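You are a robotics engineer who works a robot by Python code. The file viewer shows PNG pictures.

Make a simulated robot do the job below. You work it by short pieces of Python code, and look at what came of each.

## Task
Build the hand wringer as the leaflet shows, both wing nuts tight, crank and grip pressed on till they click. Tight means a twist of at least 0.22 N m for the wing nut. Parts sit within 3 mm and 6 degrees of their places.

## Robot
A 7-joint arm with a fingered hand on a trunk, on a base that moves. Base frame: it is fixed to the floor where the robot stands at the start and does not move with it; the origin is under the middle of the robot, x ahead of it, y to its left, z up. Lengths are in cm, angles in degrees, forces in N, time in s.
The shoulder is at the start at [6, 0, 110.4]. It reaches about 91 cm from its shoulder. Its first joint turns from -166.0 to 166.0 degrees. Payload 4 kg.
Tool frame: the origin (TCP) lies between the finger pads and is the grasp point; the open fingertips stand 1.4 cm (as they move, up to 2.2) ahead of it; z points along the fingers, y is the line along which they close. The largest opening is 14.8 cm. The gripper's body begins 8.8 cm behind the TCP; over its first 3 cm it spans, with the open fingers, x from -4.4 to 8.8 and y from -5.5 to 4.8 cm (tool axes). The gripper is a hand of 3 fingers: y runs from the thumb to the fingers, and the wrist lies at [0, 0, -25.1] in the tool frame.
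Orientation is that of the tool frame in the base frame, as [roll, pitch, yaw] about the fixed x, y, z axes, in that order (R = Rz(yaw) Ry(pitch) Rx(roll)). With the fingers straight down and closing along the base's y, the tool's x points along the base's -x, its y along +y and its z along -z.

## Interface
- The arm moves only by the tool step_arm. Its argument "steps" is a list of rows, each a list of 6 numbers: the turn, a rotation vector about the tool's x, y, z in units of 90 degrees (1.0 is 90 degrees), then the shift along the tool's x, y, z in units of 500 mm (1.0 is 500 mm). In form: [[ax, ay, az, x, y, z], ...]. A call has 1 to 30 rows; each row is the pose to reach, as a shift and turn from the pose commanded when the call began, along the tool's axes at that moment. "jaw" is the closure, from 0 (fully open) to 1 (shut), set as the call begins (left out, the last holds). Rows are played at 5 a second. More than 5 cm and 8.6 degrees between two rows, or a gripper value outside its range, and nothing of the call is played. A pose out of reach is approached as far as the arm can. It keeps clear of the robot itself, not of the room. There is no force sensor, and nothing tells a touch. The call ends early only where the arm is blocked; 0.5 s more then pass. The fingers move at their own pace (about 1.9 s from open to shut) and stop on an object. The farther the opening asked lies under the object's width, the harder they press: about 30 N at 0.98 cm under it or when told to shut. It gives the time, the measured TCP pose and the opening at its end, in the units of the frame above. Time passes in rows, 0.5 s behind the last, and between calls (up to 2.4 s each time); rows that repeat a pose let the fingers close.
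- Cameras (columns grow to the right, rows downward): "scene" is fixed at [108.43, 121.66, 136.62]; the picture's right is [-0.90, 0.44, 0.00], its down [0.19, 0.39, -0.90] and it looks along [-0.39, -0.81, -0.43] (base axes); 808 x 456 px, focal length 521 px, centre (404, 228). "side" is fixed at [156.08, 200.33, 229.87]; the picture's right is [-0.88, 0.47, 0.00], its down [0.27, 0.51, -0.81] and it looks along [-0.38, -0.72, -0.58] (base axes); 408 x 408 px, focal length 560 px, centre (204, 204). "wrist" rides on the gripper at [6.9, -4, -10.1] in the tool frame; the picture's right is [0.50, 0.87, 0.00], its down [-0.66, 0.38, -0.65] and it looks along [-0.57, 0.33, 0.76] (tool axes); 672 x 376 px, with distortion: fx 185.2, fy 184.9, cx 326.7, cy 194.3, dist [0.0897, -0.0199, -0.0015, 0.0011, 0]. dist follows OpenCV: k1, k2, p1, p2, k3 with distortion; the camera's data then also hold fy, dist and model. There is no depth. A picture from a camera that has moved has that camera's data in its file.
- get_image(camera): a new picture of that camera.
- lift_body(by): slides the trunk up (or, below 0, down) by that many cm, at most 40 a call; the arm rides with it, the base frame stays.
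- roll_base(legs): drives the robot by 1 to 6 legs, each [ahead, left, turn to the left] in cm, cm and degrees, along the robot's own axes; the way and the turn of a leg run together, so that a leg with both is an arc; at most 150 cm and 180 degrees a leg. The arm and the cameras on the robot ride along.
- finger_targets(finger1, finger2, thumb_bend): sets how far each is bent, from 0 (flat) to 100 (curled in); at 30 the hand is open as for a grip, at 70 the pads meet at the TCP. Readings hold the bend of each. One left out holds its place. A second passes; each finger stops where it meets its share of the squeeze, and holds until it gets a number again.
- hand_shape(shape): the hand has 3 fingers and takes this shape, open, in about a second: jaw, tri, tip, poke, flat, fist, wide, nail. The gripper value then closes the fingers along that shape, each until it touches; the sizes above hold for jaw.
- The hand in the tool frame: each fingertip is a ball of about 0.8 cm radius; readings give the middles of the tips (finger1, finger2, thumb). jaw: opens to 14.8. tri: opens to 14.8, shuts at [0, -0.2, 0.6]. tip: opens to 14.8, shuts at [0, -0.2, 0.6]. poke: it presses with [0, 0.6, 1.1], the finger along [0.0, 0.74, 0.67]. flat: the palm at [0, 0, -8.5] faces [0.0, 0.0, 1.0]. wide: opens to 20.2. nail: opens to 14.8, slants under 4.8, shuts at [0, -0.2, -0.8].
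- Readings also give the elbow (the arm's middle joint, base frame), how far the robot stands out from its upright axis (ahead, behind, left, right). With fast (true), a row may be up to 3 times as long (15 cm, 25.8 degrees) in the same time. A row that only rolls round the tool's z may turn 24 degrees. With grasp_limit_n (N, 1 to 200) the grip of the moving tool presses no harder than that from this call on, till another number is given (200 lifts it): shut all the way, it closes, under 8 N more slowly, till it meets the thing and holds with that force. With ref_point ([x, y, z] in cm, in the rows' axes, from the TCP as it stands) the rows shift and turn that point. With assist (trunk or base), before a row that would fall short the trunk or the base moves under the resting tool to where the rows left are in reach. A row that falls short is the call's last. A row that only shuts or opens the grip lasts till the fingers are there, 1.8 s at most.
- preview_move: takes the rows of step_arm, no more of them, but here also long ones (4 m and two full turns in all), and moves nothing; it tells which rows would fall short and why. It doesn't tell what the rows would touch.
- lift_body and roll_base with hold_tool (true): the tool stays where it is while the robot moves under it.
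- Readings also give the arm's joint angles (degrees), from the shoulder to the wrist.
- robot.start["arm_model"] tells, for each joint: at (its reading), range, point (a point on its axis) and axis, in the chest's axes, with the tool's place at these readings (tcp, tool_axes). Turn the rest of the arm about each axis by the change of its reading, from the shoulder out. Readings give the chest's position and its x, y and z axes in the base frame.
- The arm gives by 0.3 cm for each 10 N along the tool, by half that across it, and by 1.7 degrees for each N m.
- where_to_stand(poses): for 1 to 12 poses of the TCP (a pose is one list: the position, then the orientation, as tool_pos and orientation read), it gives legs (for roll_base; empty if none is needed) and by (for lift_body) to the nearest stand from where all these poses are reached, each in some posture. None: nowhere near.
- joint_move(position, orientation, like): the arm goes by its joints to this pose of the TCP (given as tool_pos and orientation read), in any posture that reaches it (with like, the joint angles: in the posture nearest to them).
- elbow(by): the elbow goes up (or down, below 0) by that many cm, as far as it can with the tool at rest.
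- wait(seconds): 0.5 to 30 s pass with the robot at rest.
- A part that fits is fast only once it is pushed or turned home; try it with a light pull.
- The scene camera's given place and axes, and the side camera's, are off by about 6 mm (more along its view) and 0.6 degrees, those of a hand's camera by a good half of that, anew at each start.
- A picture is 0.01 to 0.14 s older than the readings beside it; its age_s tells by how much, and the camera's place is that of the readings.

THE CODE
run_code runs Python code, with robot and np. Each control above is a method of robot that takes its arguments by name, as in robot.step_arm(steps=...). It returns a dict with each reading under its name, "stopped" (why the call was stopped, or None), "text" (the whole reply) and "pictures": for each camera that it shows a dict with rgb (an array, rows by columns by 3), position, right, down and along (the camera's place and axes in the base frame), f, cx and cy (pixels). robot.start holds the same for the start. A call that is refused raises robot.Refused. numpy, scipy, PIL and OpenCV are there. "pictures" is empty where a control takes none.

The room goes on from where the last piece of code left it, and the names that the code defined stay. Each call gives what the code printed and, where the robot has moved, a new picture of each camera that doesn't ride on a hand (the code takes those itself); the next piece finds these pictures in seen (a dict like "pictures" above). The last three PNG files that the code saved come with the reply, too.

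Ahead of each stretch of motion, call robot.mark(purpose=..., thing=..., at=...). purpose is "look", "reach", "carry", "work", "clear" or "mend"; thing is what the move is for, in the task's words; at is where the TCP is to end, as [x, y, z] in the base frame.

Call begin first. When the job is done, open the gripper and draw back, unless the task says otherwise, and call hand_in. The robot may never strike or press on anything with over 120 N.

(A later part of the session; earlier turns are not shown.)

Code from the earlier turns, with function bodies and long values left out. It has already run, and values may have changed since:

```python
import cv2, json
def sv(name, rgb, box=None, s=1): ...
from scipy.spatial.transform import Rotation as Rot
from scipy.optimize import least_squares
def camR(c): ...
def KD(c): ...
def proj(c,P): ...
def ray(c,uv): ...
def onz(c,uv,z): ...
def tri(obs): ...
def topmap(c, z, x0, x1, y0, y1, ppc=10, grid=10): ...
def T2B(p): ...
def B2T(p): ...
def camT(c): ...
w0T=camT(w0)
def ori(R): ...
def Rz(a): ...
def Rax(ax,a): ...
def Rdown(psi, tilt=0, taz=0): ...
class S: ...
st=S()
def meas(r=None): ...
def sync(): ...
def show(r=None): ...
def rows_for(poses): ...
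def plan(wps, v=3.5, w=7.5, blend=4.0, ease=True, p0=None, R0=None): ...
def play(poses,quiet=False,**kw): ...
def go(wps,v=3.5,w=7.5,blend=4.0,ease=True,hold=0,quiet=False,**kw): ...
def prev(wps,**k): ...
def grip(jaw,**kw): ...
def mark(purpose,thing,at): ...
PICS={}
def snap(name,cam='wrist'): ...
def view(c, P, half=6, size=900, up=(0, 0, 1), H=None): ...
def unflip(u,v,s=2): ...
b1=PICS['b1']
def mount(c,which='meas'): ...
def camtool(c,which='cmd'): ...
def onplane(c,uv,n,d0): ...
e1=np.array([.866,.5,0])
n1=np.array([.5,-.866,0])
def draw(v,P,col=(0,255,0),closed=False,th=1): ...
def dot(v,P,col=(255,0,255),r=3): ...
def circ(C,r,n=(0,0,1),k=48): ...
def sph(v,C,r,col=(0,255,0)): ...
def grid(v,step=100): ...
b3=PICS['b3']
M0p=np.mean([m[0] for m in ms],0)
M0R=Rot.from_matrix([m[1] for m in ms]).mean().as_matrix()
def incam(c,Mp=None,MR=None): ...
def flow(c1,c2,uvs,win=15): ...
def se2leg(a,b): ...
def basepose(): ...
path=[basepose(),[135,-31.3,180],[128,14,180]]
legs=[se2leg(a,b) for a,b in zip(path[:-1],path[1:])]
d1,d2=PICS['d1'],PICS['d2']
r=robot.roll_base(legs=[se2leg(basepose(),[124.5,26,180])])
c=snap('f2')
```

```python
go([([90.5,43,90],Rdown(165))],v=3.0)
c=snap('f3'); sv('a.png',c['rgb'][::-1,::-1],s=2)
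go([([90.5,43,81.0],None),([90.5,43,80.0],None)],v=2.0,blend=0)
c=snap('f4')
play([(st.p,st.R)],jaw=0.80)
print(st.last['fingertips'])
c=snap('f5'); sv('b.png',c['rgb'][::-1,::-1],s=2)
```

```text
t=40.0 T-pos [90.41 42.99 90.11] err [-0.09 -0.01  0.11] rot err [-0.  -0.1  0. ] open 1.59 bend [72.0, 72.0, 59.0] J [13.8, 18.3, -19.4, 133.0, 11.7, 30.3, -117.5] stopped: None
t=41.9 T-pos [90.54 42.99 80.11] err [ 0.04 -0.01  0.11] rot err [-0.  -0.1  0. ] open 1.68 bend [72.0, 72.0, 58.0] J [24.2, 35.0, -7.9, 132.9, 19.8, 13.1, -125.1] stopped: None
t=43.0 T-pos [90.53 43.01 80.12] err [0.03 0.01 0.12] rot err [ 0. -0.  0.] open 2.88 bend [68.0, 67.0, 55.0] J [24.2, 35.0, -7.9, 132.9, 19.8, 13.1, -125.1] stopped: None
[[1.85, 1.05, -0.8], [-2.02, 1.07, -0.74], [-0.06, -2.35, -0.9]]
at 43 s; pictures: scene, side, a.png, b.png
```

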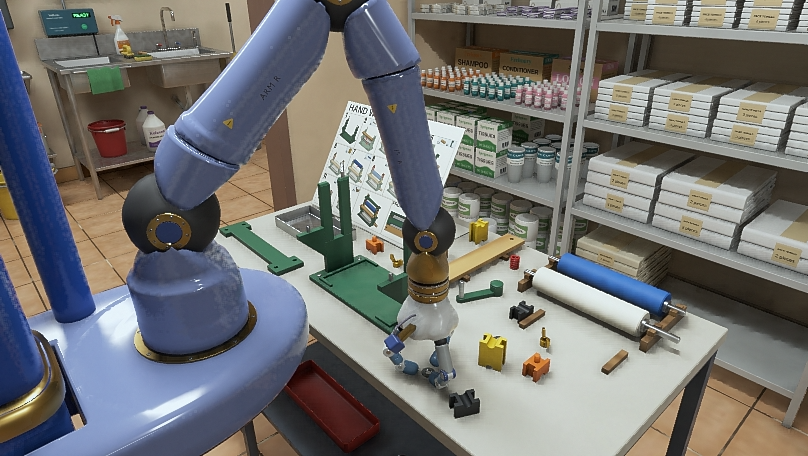

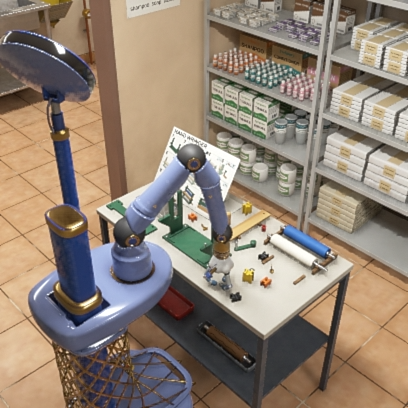

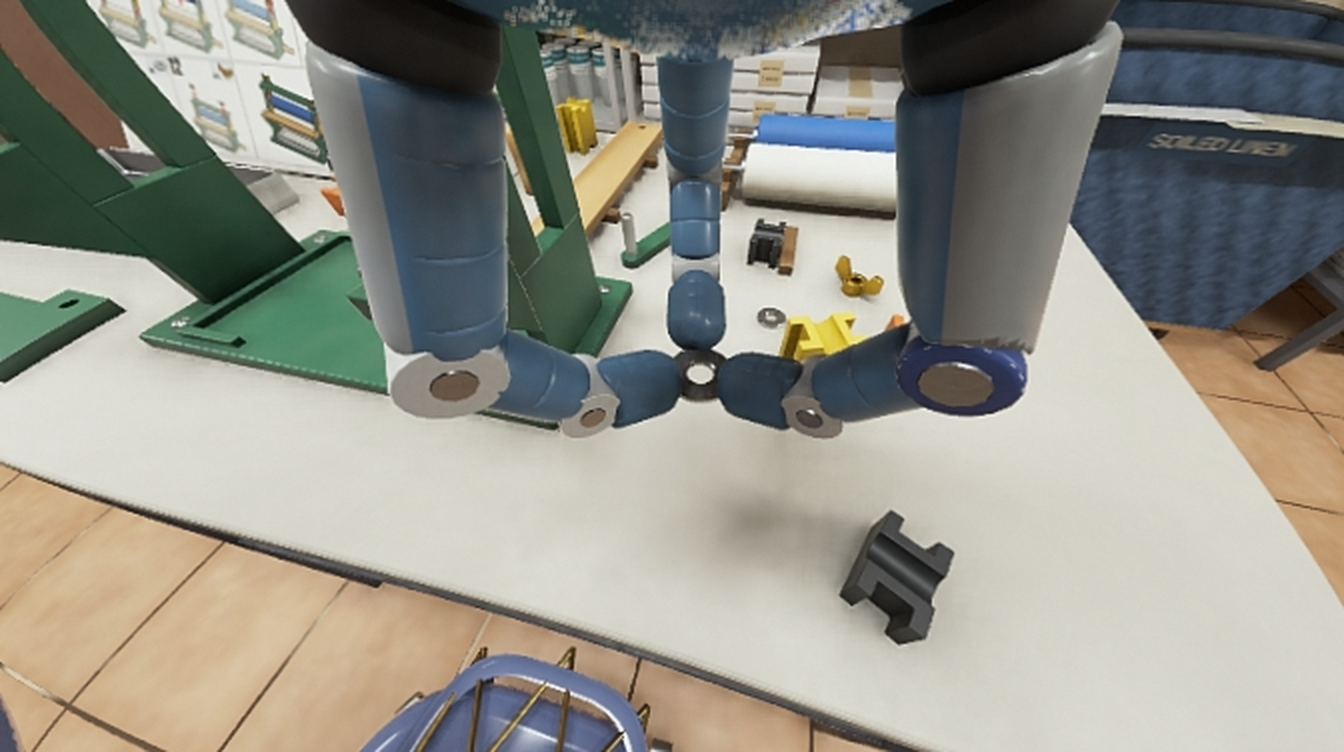

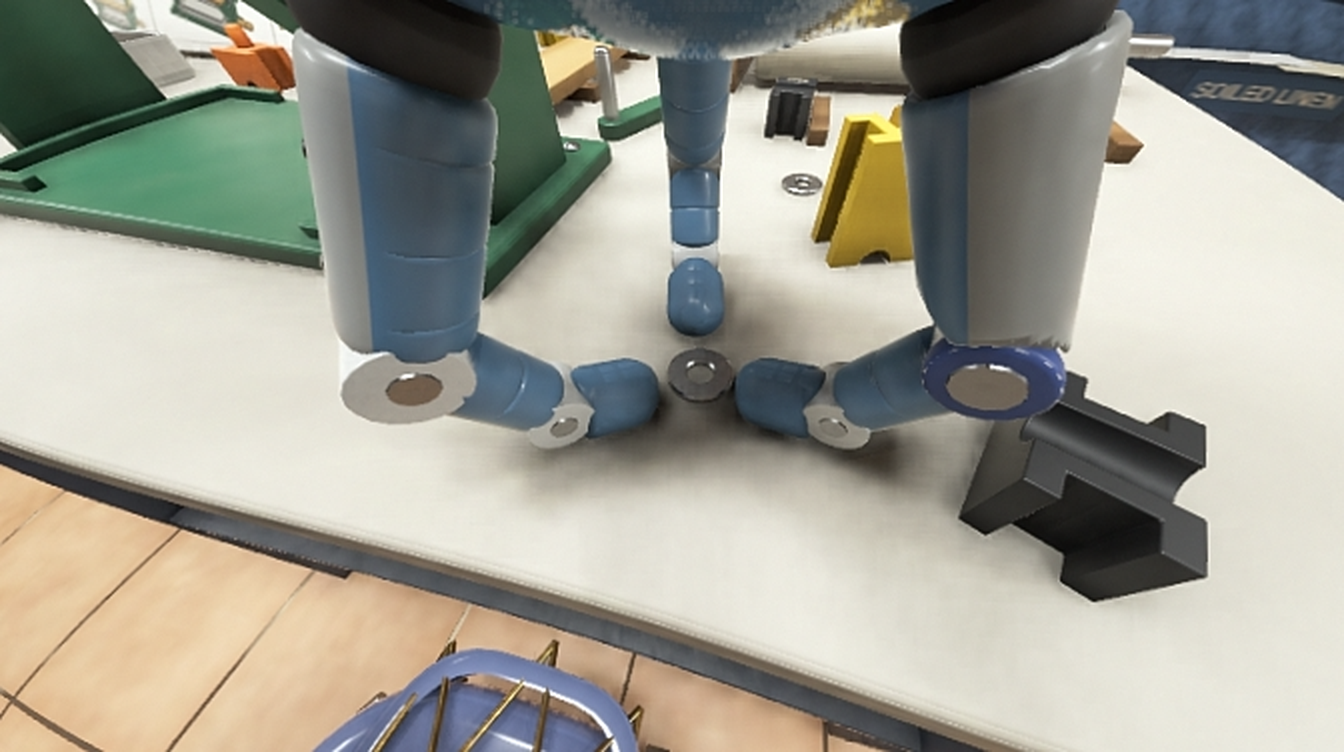

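```python
mark('clear','washer',[90.5,43,88])
go([([90.5,43,88],None)],v=3.0,quiet=True)
c=snap('f6')
mark('reach','drip tray',[76,-13,99])
go([([90.5,43,108],Rdown(160)),([86,20,111],Rdown(150))],v=4,blend=8,jaw=0.0)
c=snap('f7'); sv('a.png',c['rgb'][::-1,::-1],s=2)
go([([81,2,110],Rdown(150)),([77,-4,102],Rdown(150))],v=3.5,blend=4)
c=snap('f8'); sv('b.png',c['rgb'][::-1,::-1],s=2)
```

```text
t=47.4 T-pos [ 86.06  20.07 110.93] err [ 0.06  0.07 -0.07] rot err [0.2 0.1 0.2] open 14.76 bend [30.0, 30.0, 31.0] J [-7.9, -4.1, 2.6, 115.0, 0.0, 69.0, -49.8] stopped: None
t=49.9 T-pos [ 77.05  -3.84 102.06] err [0.05 0.16 0.06] rot err [0.  0.1 0.3] open 14.76 bend [30.0, 30.0, 31.0] J [-28.8, 30.5, 10.3, 85.1, -5.9, 64.8, -20.1] stopped: None
at 50 s; pictures: scene, side, a.png, b.png
```

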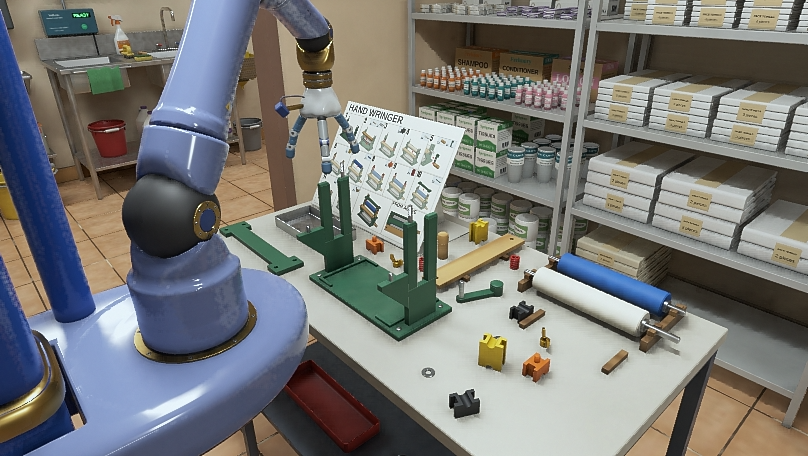

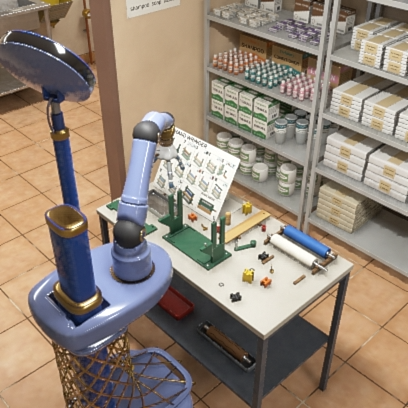

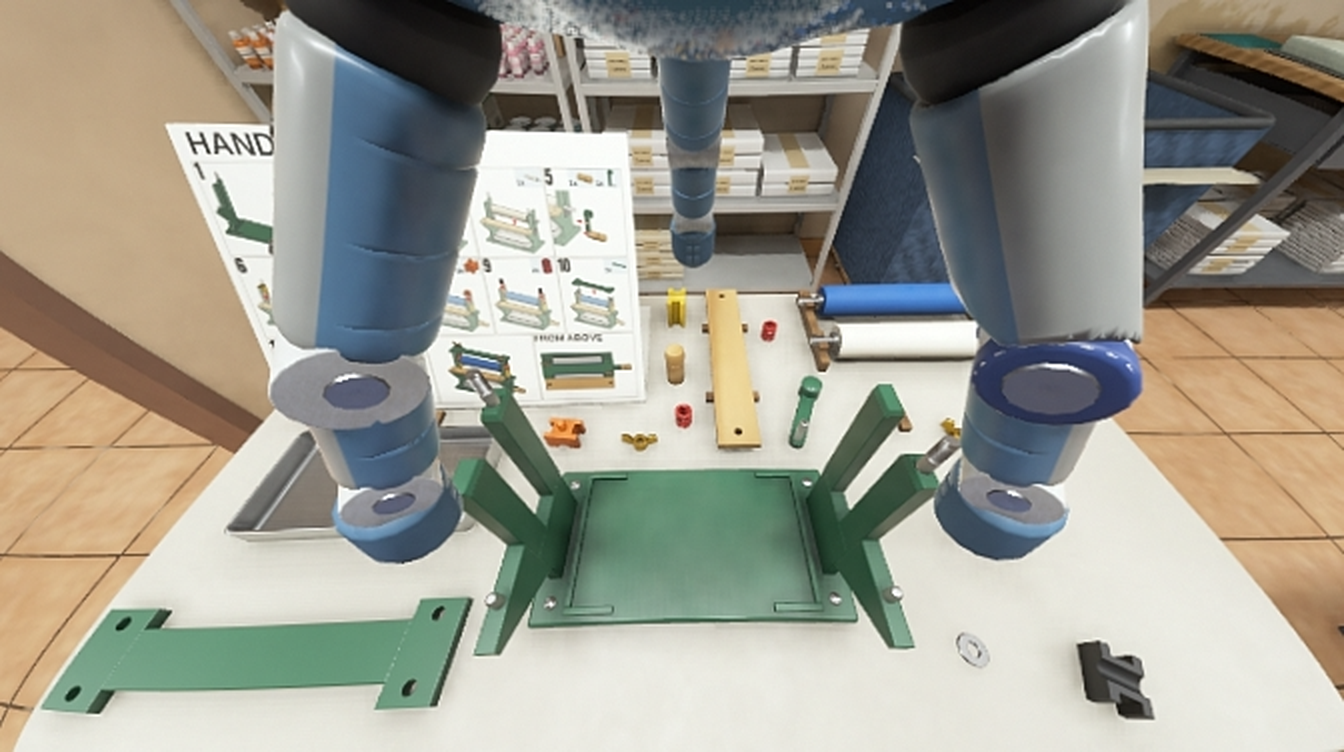

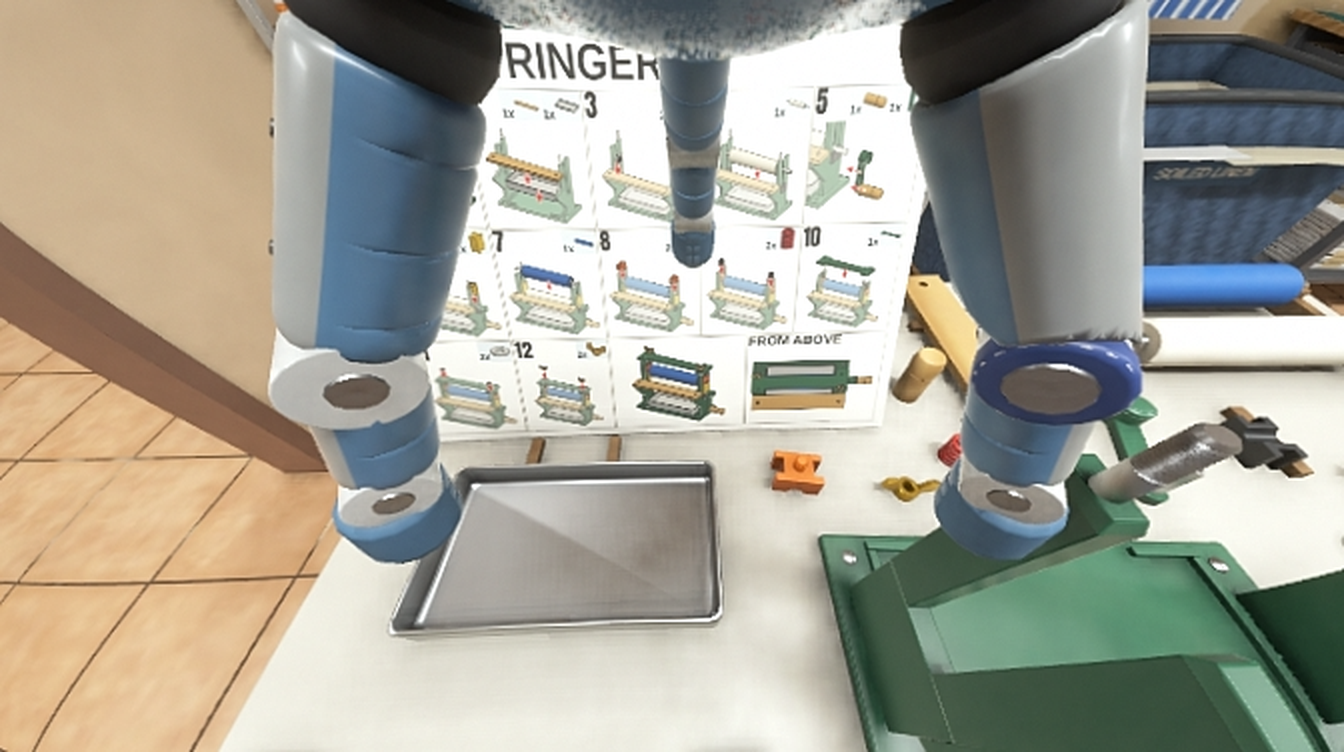

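```python
f1,f2,f3,f4,f5,f6,f7,f8=[PICS['f%d'%i] for i in range(1,9)]
LBR,_=tri([(f8,unflip(880,426)),(f7,unflip(645,401)),(f1,unflip(426,642)),(d2,unflip(486,495))]); print(LBR,_)
LTR,_=tri([(f7,unflip(627,131)),(d2,unflip(95,272))]); print(LTR,_)
LTL,_=tri([(f7,unflip(166,124)),(w0T,(208,259))]); print(LTL,_)
def planemap(c,O,ex,ey,u0,u1,v0,v1,ppc):
    W=int((u1-u0)*ppc); H=int((v1-v0)*ppc)
    U,V=np.meshgrid(u0+(np.arange(W)+.5)/ppc,v1-(np.arange(H)+.5)/ppc)
    P=np.array(O)+U.ravel()[:,None]*np.array(ex)+V.ravel()[:,None]*np.array(ey)
    uv=proj(c,P).astype(np.float32); Q=(P-c['position'])@camR(c).T
    uv[(Q[:,2]<.05)|(np.hypot(Q[:,0],Q[:,1])>2.15*Q[:,2])]=-100
    return cv2.remap(np.asarray(c['rgb']).astype(np.uint8),uv[:,0].reshape(H,W),uv[:,1].reshape(H,W),cv2.INTER_LANCZOS4)
lex=(LTR-LTL)/np.linalg.norm(LTR-LTL); ley=LTR-LBR; ley-=lex*(ley@lex); print(np.linalg.norm(ley)); ley/=np.linalg.norm(ley)
sv('a.png',planemap(f8,LBR,lex,ley,-38,1,-1,28,40))
sv('b.png',planemap(d2,LBR,lex,ley,-24,1,-1,28,45))
```

```text
[66.356 14.071 81.217] [array([ 0.2, -1.1]), array([ 0.7, -0.7]), array([0.6, 1.1]), array([0.4, 1. ])]
[ 50.184  13.408 106.675] [array([ 0.1, -1.5]), array([2.3, 1.9])]
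[ 52.559 -28.672 106.915] [array([0.2, 0.1]), array([ 0.2, -0.1])]
30.16735909761063
at 50 s; pictures: a.png, b.png
```

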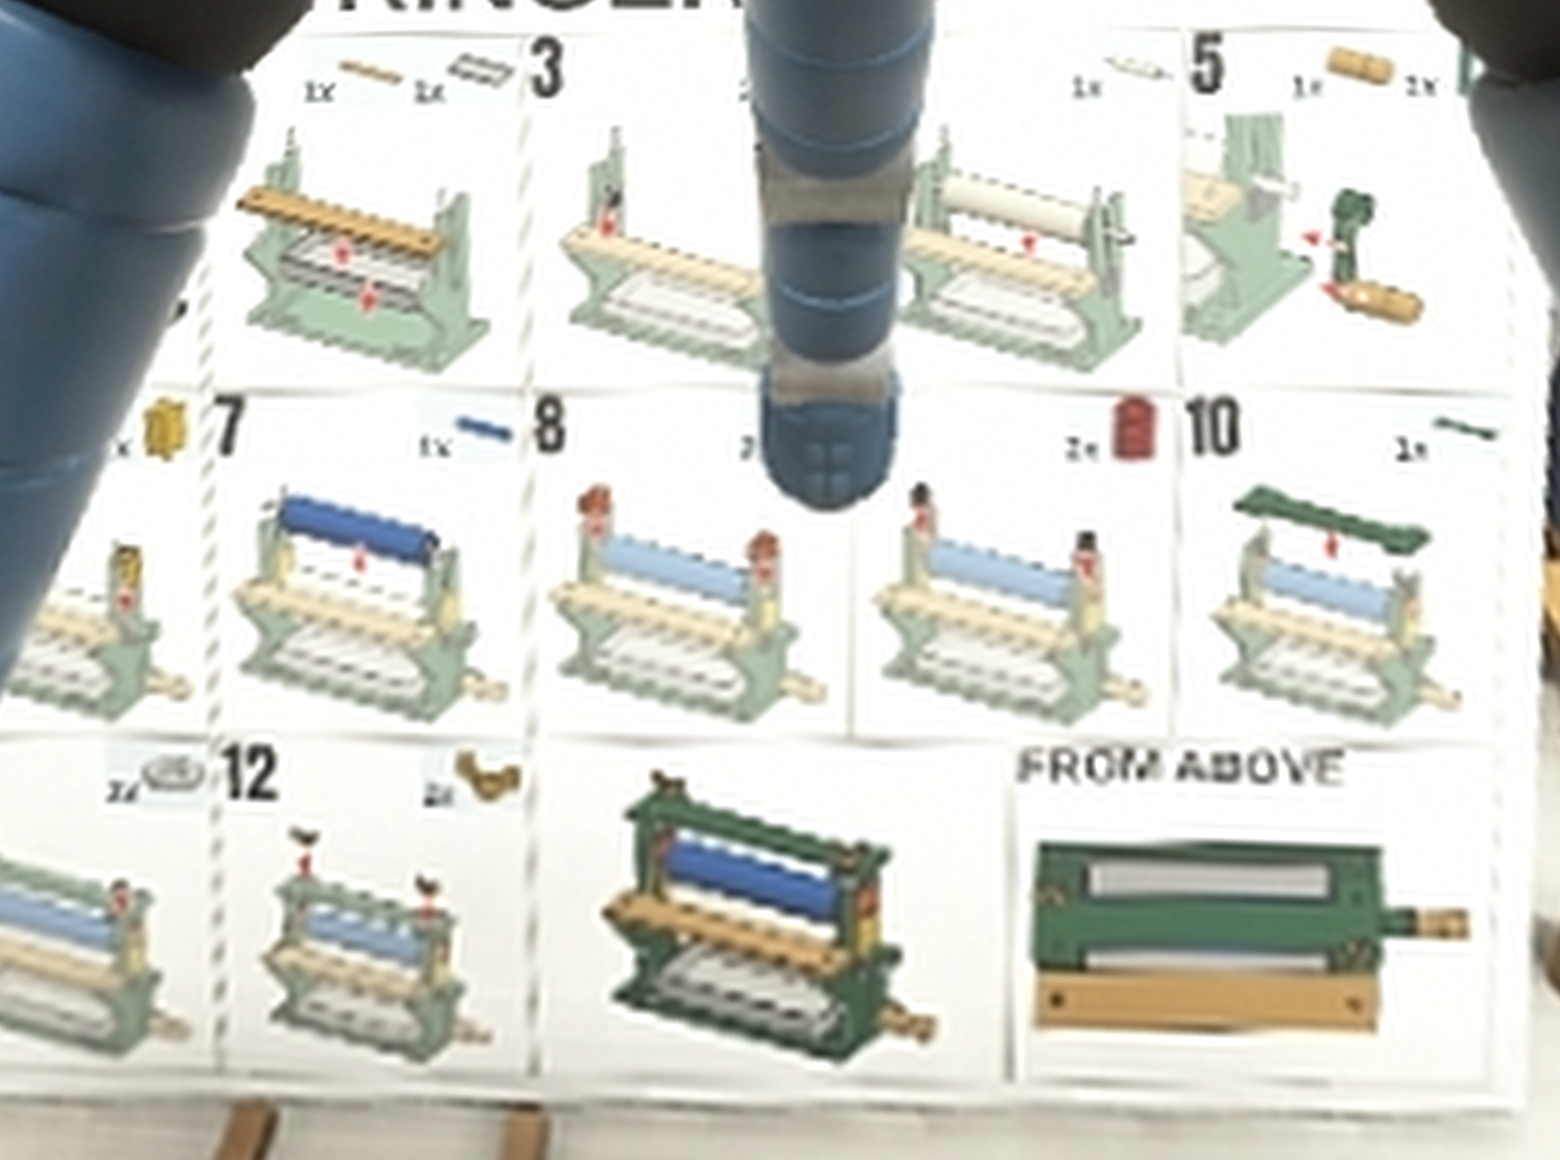

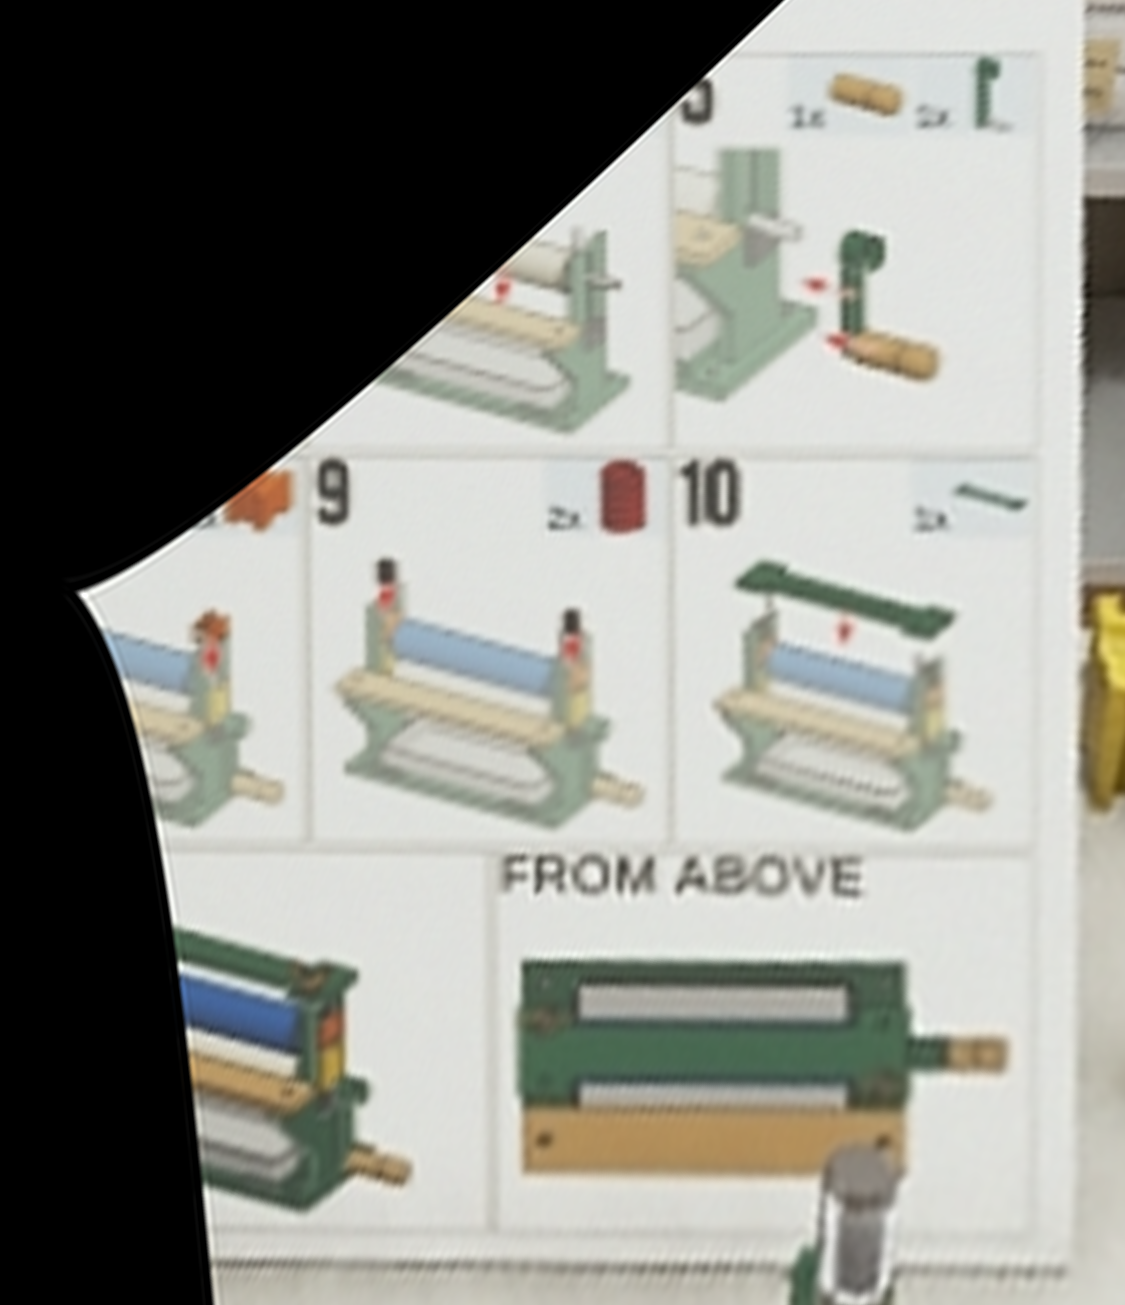

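```python
def crop(c,box,s):
    # crop of the 180-degree-turned picture (box in its 2x coordinates); returns a camera-like helper
    im=np.asarray(c['rgb']).astype(np.uint8)[::-1,::-1]
    x0,y0,x1,y1=[b//2 for b in box]
    out=cv2.resize(im[y0:y1,x0:x1],None,fx=s,fy=s,interpolation=cv2.INTER_LANCZOS4)
    return out,(lambda u,v:(671-(x0+(u+.5)/s-.5),375-(y0+(v+.5)/s-.5)))
def svg(name,im):
    v=dict(rgb=np.ascontiguousarray(im).copy()); grid(v); sv(name,v['rgb'])
im,u7=crop(f7,(440,350,980,680),5); svg('a.png',im)
im,u2=crop(f2,(0,100,640,530),4); svg('b.png',im)
im,ud2=crop(d2,(400,380,760,700),6); svg('c.png',im)
```

```text
at 50 s; pictures: a.png, b.png, c.png
```

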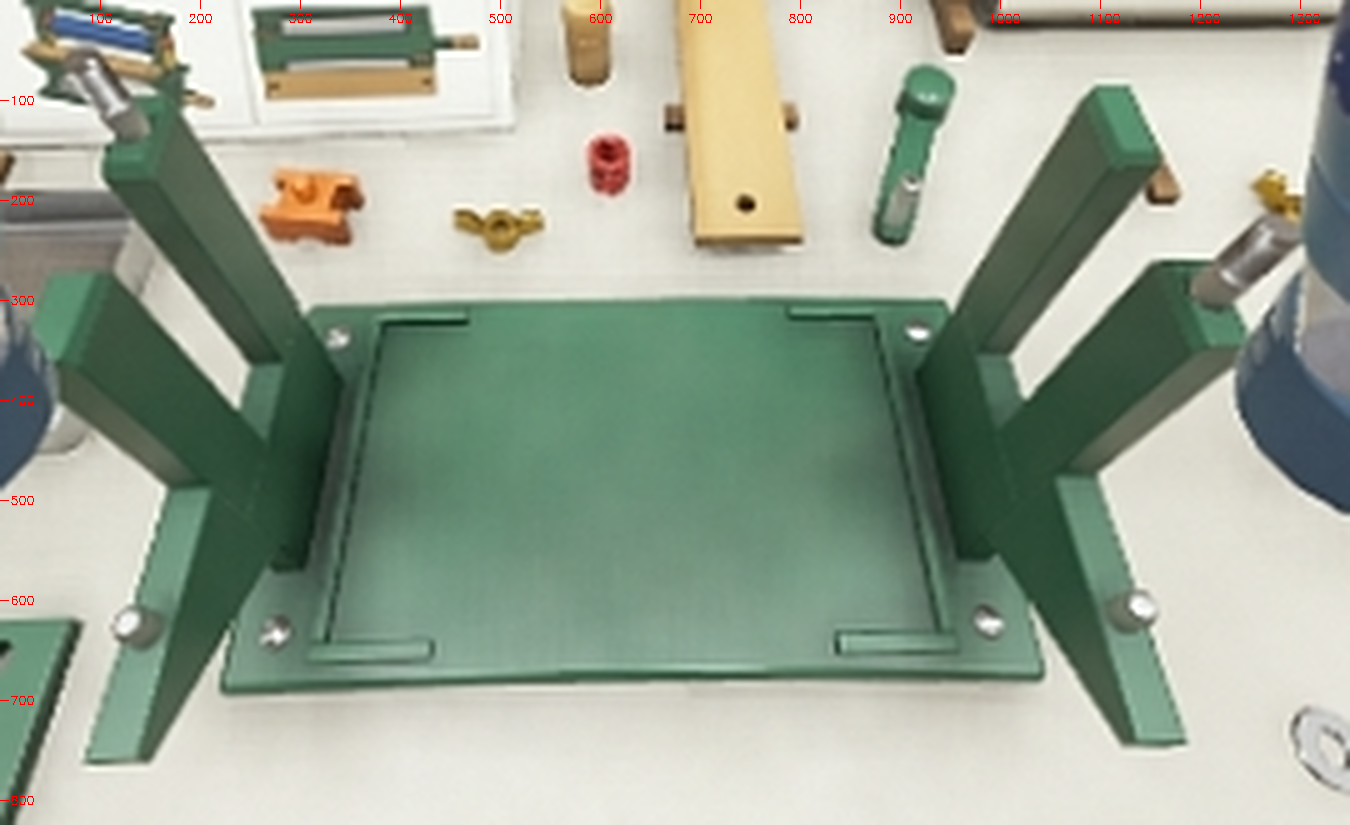

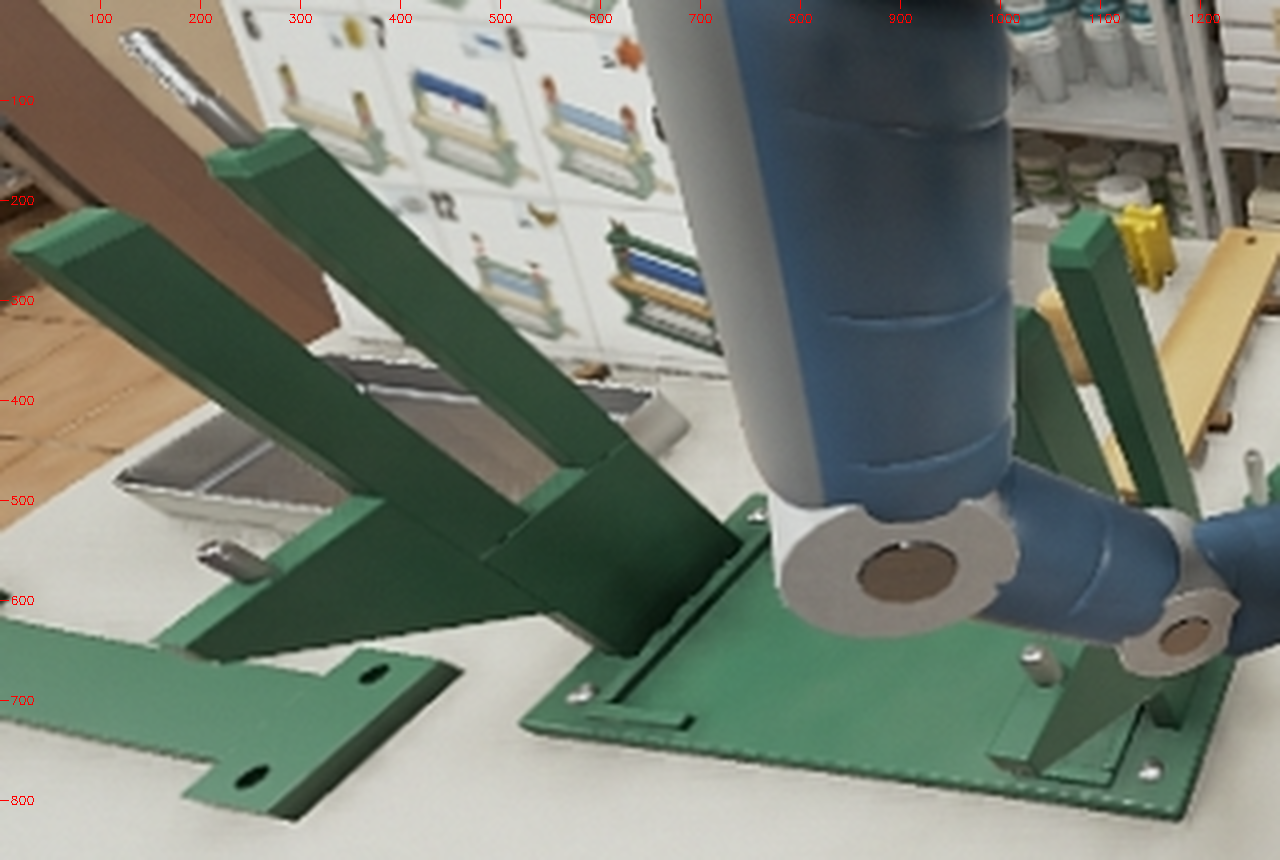

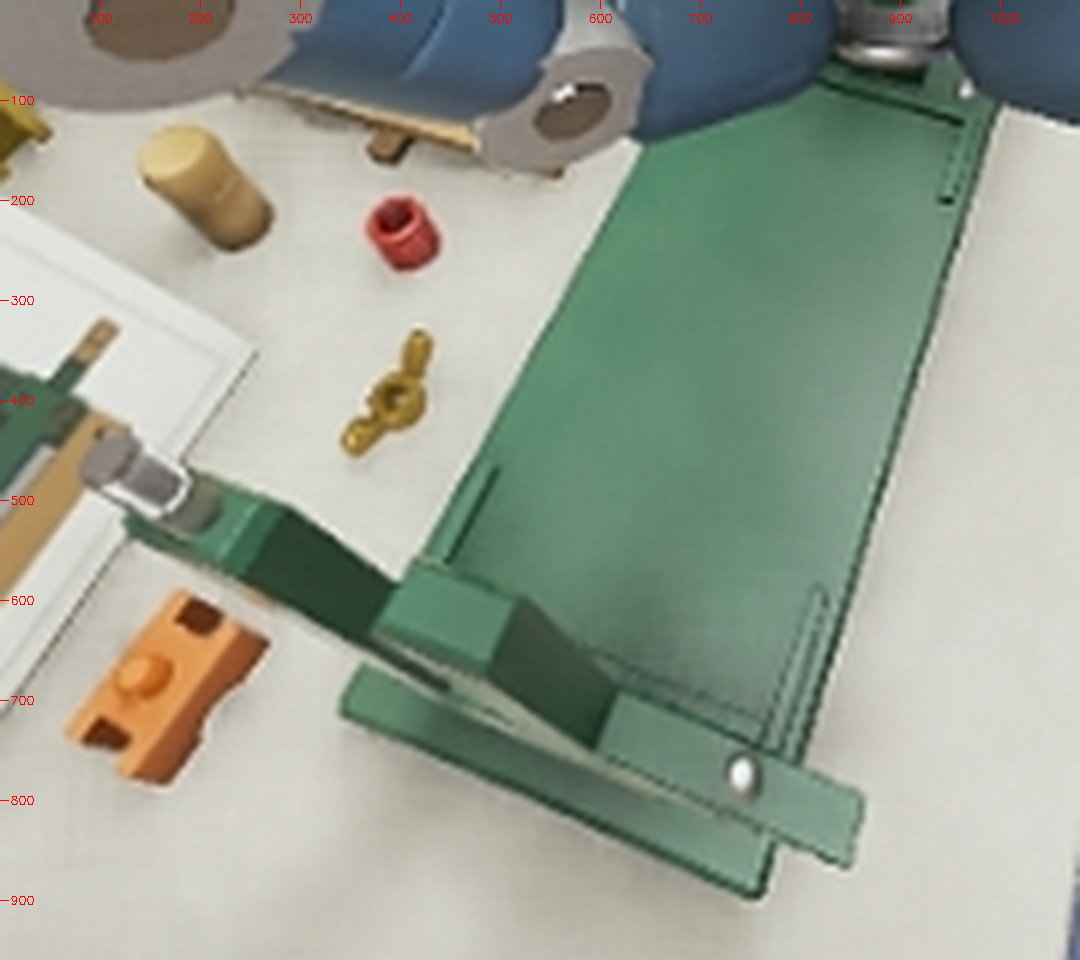

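```python
Mp=M0p+0.25*np.array([.5,.866,0]); MR=M0R.copy()
def toolpose(c):
    # best guess of the true tool pose: picture's own reading, arm reading and command averaged
    Rc=(camR(c).T@M0R) if 'raw' not in c else (camR(c['raw']).T@M0R)
    pos=c['position'] if 'raw' not in c else c['raw']['position']
    pc=pos-Rc@M0p
    R=Rot.from_matrix([Rc,c['meas'][1]]).mean().as_matrix()
    return (pc+c['meas'][0])/2,R
def setcam(c,p,R,Mp_=None,MR_=None):
    d=dict(c)
    if 'raw' not in d: d['raw']={k:c[k] for k in ('position','right','down','along')}
    d['position']=p+R@(Mp if Mp_ is None else Mp_)
    d['right'],d['down'],d['along']=(MR if MR_ is None else MR_)@R.T
    d['tool']=(p,R)
    return d
def cal(c): return setcam(c,*toolpose(c))
C={k:cal(v) for k,v in PICS.items()}
def t3(name,*obs):
    P,e=tri([(C[k],uv) for k,uv in obs]); print(name,P.round(2),e); return P
t3('pinL top',('f7',u7(128,626)),('f2',u2(206,552)),('d2',ud2(741,774)))
t3('pinR top',('f7',u7(1141,607)),('f2',u2(1033,657)))
t3('studL top',('f7',u7(83,62)),('f2',u2(133,38)),('d2',ud2(108,455)))
t3('brk L outer tip',('f7',u7(85,762)),('f2',u2(152,643)),('d2',ud2(850,868)))
t3('brk L inner tip',('f7',u7(140,762)),('f2',u2(188,650)),('d2',ud2(863,793)))
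t3('brk L inner root',('f7',u7(210,486)),('f2',u2(385,498)),('d2',ud2(620,690)))
t3('brk L outer root',('f7',u7(170,486)),('f2',u2(349,495)),('d2',ud2(594,749)))
t3('brk R inner tip',('f7',u7(1130,743)),('f2',u2(988,757)))
t3('brk R outer tip',('f7',u7(1187,741)),('f2',u2(1030,765)))
t3('base FL',('f7',u7(220,690)),('f2',u2(520,722)),('d2',ud2(760,897)))
t3('base FR',('f7',u7(1044,675)),('f2',u2(1183,814)))
t3('base BL',('f7',u7(312,308)),('f2',u2(750,495)),('d2',ud2(340,708)))
t3('slot L back inner',('f7',u7(282,362)),('f2',u2(587,468)))
t3('post LF top front inner',('f7',u7(70,366)),('f2',u2(47,272)),('d2',ud2(522,597)))
t3('post LB top front inner',('f7',u7(148,180)),('f2',u2(252,177)),('d2',ud2(282,505)))
t3('post LB top back inner',('f7',u7(178,97)),('f2',u2(305,133)))
t3('post LF top back inner',('f7',u7(108,275)),('f2',u2(148,224)))
t3('post RB top front inner',('f7',u7(1118,165)),('f2',u2(1053,268)))
t3('post RB top front outer',('f7',u7(1161,163)),('f2',u2(1092,268)))
t3('wall L foot front inner',('f7',u7(303,568)),('f2',u2(640,655)))
t3('wall L foot back inner',('f7',u7(343,380)),('f2',u2(743,545)))
t3('brk L low',('f7',u7(258,520)),('f2',u2(553,610)))
t3('rail LF end',('f7',u7(432,650)),('f2',u2(689,717)),('d2',ud2(823,590)))
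t3('screw FL',('f7',u7(274,633)),('f2',u2(582,695)))
t3('screw FR',('f7',u7(988,622)),('f2',u2(1150,770)))
```

```text
pinL top [89.53  7.67 93.43] [array([ 1.3, -1.2]), array([-2.6,  1.2]), array([-0.9,  0.1])]
pinR top [89.08 32.66 93.43] [array([ 0. , -1.6]), array([-0.9,  1.4])]
studL top [ 80.57   7.51 104.31] [array([ 1.7, -0.4]), array([-2.2,  1. ]), array([-1.9,  0.1])]
brk L outer tip [91.96  7.14 92.04] [array([ 1.1, -1.8]), array([-2. ,  1.1]), array([-0.1,  0.2])]
brk L inner tip [91.92  8.33 91.96] [array([ 1.3, -1. ]), array([-2.7,  1.2]), array([-1. ,  0.1])]
brk L inner root [86.16  8.18 92.18] [array([ 0.9, -1.1]), array([-1.2,  0.6]), array([-0. ,  0.5])]
brk L outer root [86.2   7.1  92.27] [array([ 1.2, -1.5]), array([-2. ,  1.1]), array([-0.3,  0.3])]
brk R inner tip [91.51 32.06 91.93] [array([-0.1, -1.3]), array([-0.8,  1.1])]
brk R outer tip [91.51 33.36 92.03] [array([-0.2, -2.1]), array([-1.2,  1.8])]
base FL [89.45  6.22 81.45] [array([ 0.7, -1.2]), array([-0.5,  0.2]), array([0.5, 0.7])]
base FR [88.83 34.41 81.1 ] [array([ 0. , -0.7]), array([-0.3,  0.6])]
base BL [76.27  6.03 81.59] [array([ 0.9, -0.9]), array([-0.9,  0.6]), array([-0.2,  0.5])]
slot L back inner [81.47  8.17 89.04] [array([ 0.3, -0.7]), array([-0.6,  0.6])]
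post LF top front inner [ 86.17   8.07 100.9 ] [array([ 1.2, -1.4]), array([-3.2,  2.2]), array([-1.5, -0.8])]
post LB top front inner [ 81.45   8.02 100.85] [array([0.7, 0. ]), array([-0.9,  0.2]), array([-0.8,  0.1])]
post LB top back inner [ 79.61   8.37 101.49] [array([ 0.6, -1.4]), array([-1.1,  1.3])]
post LF top back inner [ 84.09   8.11 100.89] [array([ 0.5, -1. ]), array([-0.9,  0.7])]
post RB top front inner [ 81.14  32.04 100.94] [array([ 0.6, -1.4]), array([-0.7,  1.5])]
post RB top front outer [ 81.03  33.1  100.96] [array([ 0.5, -1. ]), array([-0.5,  1.2])]
wall L foot front inner [85.86  8.14 81.37] [array([ 0.1, -0.3]), array([-0.2,  0.2])]
wall L foot back inner [79.43  8.17 81.67] [array([ 0.4, -1.1]), array([-0.8,  0.9])]
brk L low [85.53  7.22 84.87] [array([ 1.1, -2.9]), array([-2.5,  2.2])]
rail LF end [88.52 13.23 82.02] [array([ 0.8, -0.8]), array([-0.1, -0.3]), array([0.5, 0.9])]
screw FL [87.93  7.67 81.56] [array([ 0.4, -1. ]), array([-0.9,  0.8])]
screw FR [87.54 32.67 81.81] [array([ 0., -1.]), array([-0.5,  0.8])]
at 50 s; pictures: none, as the robot has not moved
```

```python
U=unflip
OBS={
'pinL':[('f7',u7(128,626)),('f2',u2(206,552)),('d2',ud2(741,774))],
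'pinR':[('f7',u7(1141,607)),('f2',u2(1033,657)),('f1',U(754,461))],
'studL':[('f7',u7(83,62)),('f2',u2(133,38)),('d2',ud2(108,455)),('w0',(364,319.5))],
'bLot':[('f7',u7(85,762)),('f2',u2(152,643)),('d2',ud2(850,868)),('d1',U(252,450))],
'bLit':[('f7',u7(140,762)),('f2',u2(188,650)),('d2',ud2(863,793)),('d1',U(236,441))],
'bLir':[('f7',u7(210,486)),('f2',u2(385,498)),('d2',ud2(620,690))],
'bLor':[('f7',u7(170,486)),('f2',u2(349,495)),('d2',ud2(594,749))],
'bRit':[('f7',u7(1130,743)),('f2',u2(988,757))],
'slotL':[('f7',u7(282,362)),('f2',u2(587,468))],
'pRB':[('f7',u7(1118,165)),('f2',u2(1053,268))],
'pRBo':[('f7',u7(1161,163)),('f2',u2(1092,268))],
'sFL':[('f7',u7(274,633)),('f2',u2(582,695)),('d1',U(291,528)),('f3',U(180,324))],
'sFR':[('f7',u7(988,622)),('f2',u2(1150,770)),('f1',U(727,507))],
'sBL':[('f7',u7(338,338)),('d1',U(161,657)),('f8',U(849,557)),('b1',U(874,251)),('f3',U(321,238))],
'sBR':[('f7',u7(917,332)),('f1',U(639,477)),('f8',U(1219,566)),('f3',U(606,290))],
'h1':[('b1',U(763.5,495)),('b2r',U(825.5,478.5)),('f1',U(355.5,454)),('f7',U(722,296)),('f8',U(923,284)),('f2',U(625,220))],
'h2':[('b1',U(732,277)),('b2r',U(754,201.5)),('f1',U(556,519)),('f7',u7(745,203))],
'wash1':[('b1',U(567,267)),('b2r',U(539.5,196.5)),('f3',U(770,317)),('f5',U(801.5,184))],
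'wash2':[('b1',U(671.5,487)),('b2r',U(677.5,468.5)),('b3',U(686.5,418)),('b4',U(692,375))],
'wash2b':[('f7',U(972,650)),('f5',U(699,373))],
'spr2':[('b1',U(794,286)),('b3',U(766,118)),('d2',ud2(398,216)),('f1',U(489,580)),('f7',u7(608,152))],
'spr1':[('b1',U(673,398.5)),('b2r',U(678.5,342)),('b3',U(644,270)),('b4',U(643,212)),('f7',U(770,326))],
'brh1':[('d1',U(411,509)),('f7',U(408,688)),('f2',u2(252,776))],
'brh2':[('d1',U(370,556)),('f7',U(437,613)),('f2',u2(373,674)),('f3',U(70,302))],
'brh3':[('d1',U(629,600)),('f7',U(72,693))],
'brh4':[('d1',U(602,665)),('f7',U(124,623))],
'LBR':[('f8',U(880,426)),('f7',U(645,401)),('f1',U(426,642)),('d2',ud2(259,352))],
'LTL':[('f7',U(166,124)),('w0',(208,259))],
}
def BA(OBS,sp=0.06,sr=0.12,verbose=True):
    names=sorted({k for o in OBS.values() for k,_ in o}); pts=list(OBS)
    T0={k:toolpose(PICS[k]) for k in names}
    X0=np.array([tri([(C[k],uv) for k,uv in OBS[p]])[0] for p in pts])
    def unpack(x):
        Mp_=M0p+x[:3]; MR_=Rot.from_rotvec(np.radians(x[3:6])).as_matrix()@M0R
        cs={}
        for i,k in enumerate(names):
            d=x[6+6*i:12+6*i]; cs[k]=setcam(PICS[k],T0[k][0]+d[:3],Rot.from_rotvec(np.radians(d[3:])).as_matrix()@T0[k][1],Mp_,MR_)
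        return Mp_,MR_,cs,x[6+6*len(names):].reshape(-1,3)
    def f(x):
        Mp_,MR_,cs,X=unpack(x); r=[x[:3]/0.3,x[3:6]/0.35]
        d=x[6:6+6*len(names)].reshape(-1,6); r+=[(d[:,:3]/sp).ravel(),(d[:,3:]/sr).ravel()]
        for p,P in zip(pts,X):
            for k,uv in OBS[p]: r.append((proj(cs[k],P)-uv)/0.45)
        return np.concatenate(r)
    s=least_squares(f,np.r_[np.zeros(6+6*len(names)),X0.ravel()],loss='soft_l1',f_scale=2)
    Mp_,MR_,cs,X=unpack(s.x); cov=np.linalg.inv(s.jac.T@s.jac)
    print('mount',s.x[:6],'+-',np.sqrt(np.diag(cov))[:6],'cost',s.cost)
    if verbose:
        for i,k in enumerate(names): print(k,s.x[6+6*i:12+6*i].round(2))
        for p,P in zip(pts,X): print(p,P.round(2),[tuple((proj(cs[k],P)-uv).round(1).tolist()) for k,uv in OBS[p]])
    return Mp_,MR_,cs,dict(zip(pts,X))
Mp1,MR1,cs1,X1=BA(OBS)
```

```text
mount [ 0.02   0.292 -0.007 -0.169  0.03  -0.321] +- [0.071 0.059 0.3   0.094 0.089 0.078] cost 51.066499128255046
b1 [ 0.01 -0.02  0.02 -0.08 -0.07  0.06]
b2r [ 0.05 -0.02  0.03 -0.03 -0.01  0.01]
b3 [-0.01  0.06 -0.05  0.01  0.04  0.08]
b4 [ 0.   -0.03  0.04 -0.   -0.02  0.01]
d1 [-0.    0.01  0.04  0.11 -0.   -0.04]
d2 [ 0.02 -0.04 -0.01 -0.04  0.11  0.01]
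f1 [-0.02 -0.01 -0.01 -0.   -0.   -0.07]
f2 [-0.07  0.06 -0.02  0.04 -0.11 -0.11]
f3 [ 0.    0.03 -0.04  0.13 -0.04 -0.  ]
f5 [-0.    0.01  0.01  0.    0.01 -0.01]
f7 [ 0.05 -0.07 -0.01  0.02 -0.03 -0.03]
f8 [-0.02 -0.01 -0.01 -0.04  0.   -0.  ]
w0 [-0.    0.02  0.02  0.04 -0.07  0.06]
pinL [89.35  7.61 93.46] [(0.3, 0.1), (-0.2, 0.2), (-0.4, 0.0)]
pinR [89.  32.6 93.3] [(0.1, -0.2), (-0.1, 0.2), (-0.0, -0.0)]
studL [ 80.32   7.51 104.25] [(0.3, 0.4), (-0.2, 0.1), (-0.4, -0.3), (0.3, 0.2)]
bLot [91.77  6.98 91.95] [(0.2, -0.3), (-0.6, -0.5), (0.6, -0.7), (1.7, 2.2)]
bLit [91.75  8.26 92.03] [(0.2, 0.4), (-0.1, 0.2), (-0.7, 0.1), (-0.2, -0.0)]
bLir [85.96  8.11 92.12] [(-0.1, -0.0), (0.2, -0.4), (0.5, 0.2)]
bLor [86.01  7.04 92.26] [(0.2, -0.4), (-0.1, 0.2), (0.1, 0.2)]
bRit [91.44 31.99 91.8 ] [(-0.1, 0.2), (0.1, -0.2)]
slotL [81.19  8.01 88.84] [(-0.1, 0.3), (0.1, -0.2)]
pRB [ 81.01  32.09 100.78] [(0.2, -0.5), (-0.2, 0.4)]
pRBo [ 80.9   33.16 100.82] [(0.0, -0.1), (-0.1, 0.1)]
sFL [87.83  7.66 81.67] [(-0.6, -0.3), (0.7, 0.0), (-0.4, -0.0), (-0.4, 0.7)]
sFR [87.51 32.59 81.6 ] [(-0.0, -0.1), (0.0, -0.0), (0.2, 0.1)]
sBL [77.4   7.51 81.7 ] [(-0.1, 0.3), (-0.1, -0.0), (0.0, 0.2), (0.0, 0.5), (0.1, -0.4)]
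sBR [77.18 32.52 81.56] [(-0.3, -0.0), (0.4, 0.2), (0.0, 0.0), (0.3, -0.2)]
h1 [46.4  25.09 82.26] [(-0.3, -0.1), (-0.3, 0.0), (-0.6, 0.6), (0.1, -0.0), (-0.1, -0.2), (-0.2, -0.0)]
h2 [71.38 25.45 82.37] [(0.1, -0.1), (0.5, 0.1), (0.2, -0.4), (0.2, 0.0)]
wash1 [75.84 45.44 80.6 ] [(-0.3, 0.0), (-0.3, -0.0), (-0.3, 0.0), (-0.1, 0.0)]
wash2 [47.73 31.66 80.37] [(0.0, -0.0), (0.2, 0.3), (0.0, -0.1), (-0.2, -0.1)]
wash2b [90.51 43.13 80.61] [(-0.0, 0.0), (0.0, -0.0)]
spr2 [68.96 19.07 83.  ] [(0.4, 0.3), (0.3, -0.1), (0.4, -0.3), (0.3, -0.3), (-0.3, 0.0)]
spr1 [54.13 31.63 82.83] [(-0.1, -0.2), (-0.0, -0.0), (0.0, -0.1), (0.1, 0.2), (0.2, -0.2)]
brh1 [92.74 -1.65 81.58] [(-0.2, -0.1), (-0.3, 0.1), (0.3, -0.1)]
brh2 [88.15 -1.65 81.58] [(-0.0, -0.4), (-0.5, 0.1), (0.2, 0.2), (0.2, -0.4)]
brh3 [ 92.7  -26.62  81.6 ] [(0.1, -0.1), (0.0, -0.1)]
brh4 [ 88.08 -26.51  81.62] [(0.0, -0.0), (0.0, -0.0)]
LBR [66.07 13.92 80.88] [(0.2, -0.2), (0.3, 0.1), (-0.3, -0.1), (0.3, 0.8)]
LTL [ 52.51 -28.45 106.88] [(-0.0, -0.0), (-0.0, 0.0)]
at 50 s; pictures: none, as the robot has not moved
```

```python
Mp=Mp1+np.array([0,0,0.27]); MR=MR1.copy()
C={k:cal(v) for k,v in PICS.items()}
def incam(c): 
    d=dict(c); d['position']=Mp; d['right'],d['down'],d['along']=MR; return d
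for nm,k,L in [('open','f7',[(356,391),(395,503),(1049,389),(1011,500)]),('nail2.96','b4',[(412,389),(563,428),(986,387),(834,429)]),('nail1.6','f1',[(453,385),(593,417),(954,383),(807,417)]),('mid','b2',[(384,391),(505,461),(1039,388),(888,450)])]:
    ct=incam(PICS[k]); o=[]
    for i,uv in enumerate(L):
        off=[1.0,0.85][i%2]
        if i<2: P=onplane(ct,U(*uv),n1,off); o.append((round(P@e1,2),round(P[2],2)))
        else: P=onplane(ct,U(*uv),[1,0,0],off); o.append((round(-P[1],2),round(P[2],2)))
    print(nm,np.array(o).tolist(),PICS[k]['tips'][[0,2]].tolist())
v=view(incam(b3),[0,0,-0.8],5,1200,up=(0,0,-1),H=800)
for t in [[1.975,1.14,-0.8],[-1.975,1.14,-0.8],[0,-2.28,-0.8]]: sph(v,t,0.8)
grid(v); sv('a.png',v['rgb'])
s5=camT(seen['scene']); sv('b.png',s5['rgb'],(265,0,375,185),6)
```

```text
open [[6.68, -4.94], [7.85, -1.63], [6.69, -4.91], [7.93, -1.71]] [[7.08, 4.08, 0.61], [-0.03, -8.17, 0.55]]
nail2.96 [[6.12, -4.6], [4.37, -1.57], [6.08, -4.54], [4.43, -1.5]] [[1.93, 1.11, -0.75], [0.06, -2.24, -0.82]]
nail1.6 [[5.62, -4.37], [3.61, -1.46], [5.69, -4.39], [3.75, -1.51]] [[1.28, 0.67, -0.82], [-0.1, -1.61, -0.89]]
mid [[6.42, -4.76], [5.81, -1.32], [6.59, -4.87], [5.64, -1.6]] [[3.69, 2.04, 0.35], [0.01, -5.1, 0.7]]
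at 50 s; pictures: a.png, b.png
```

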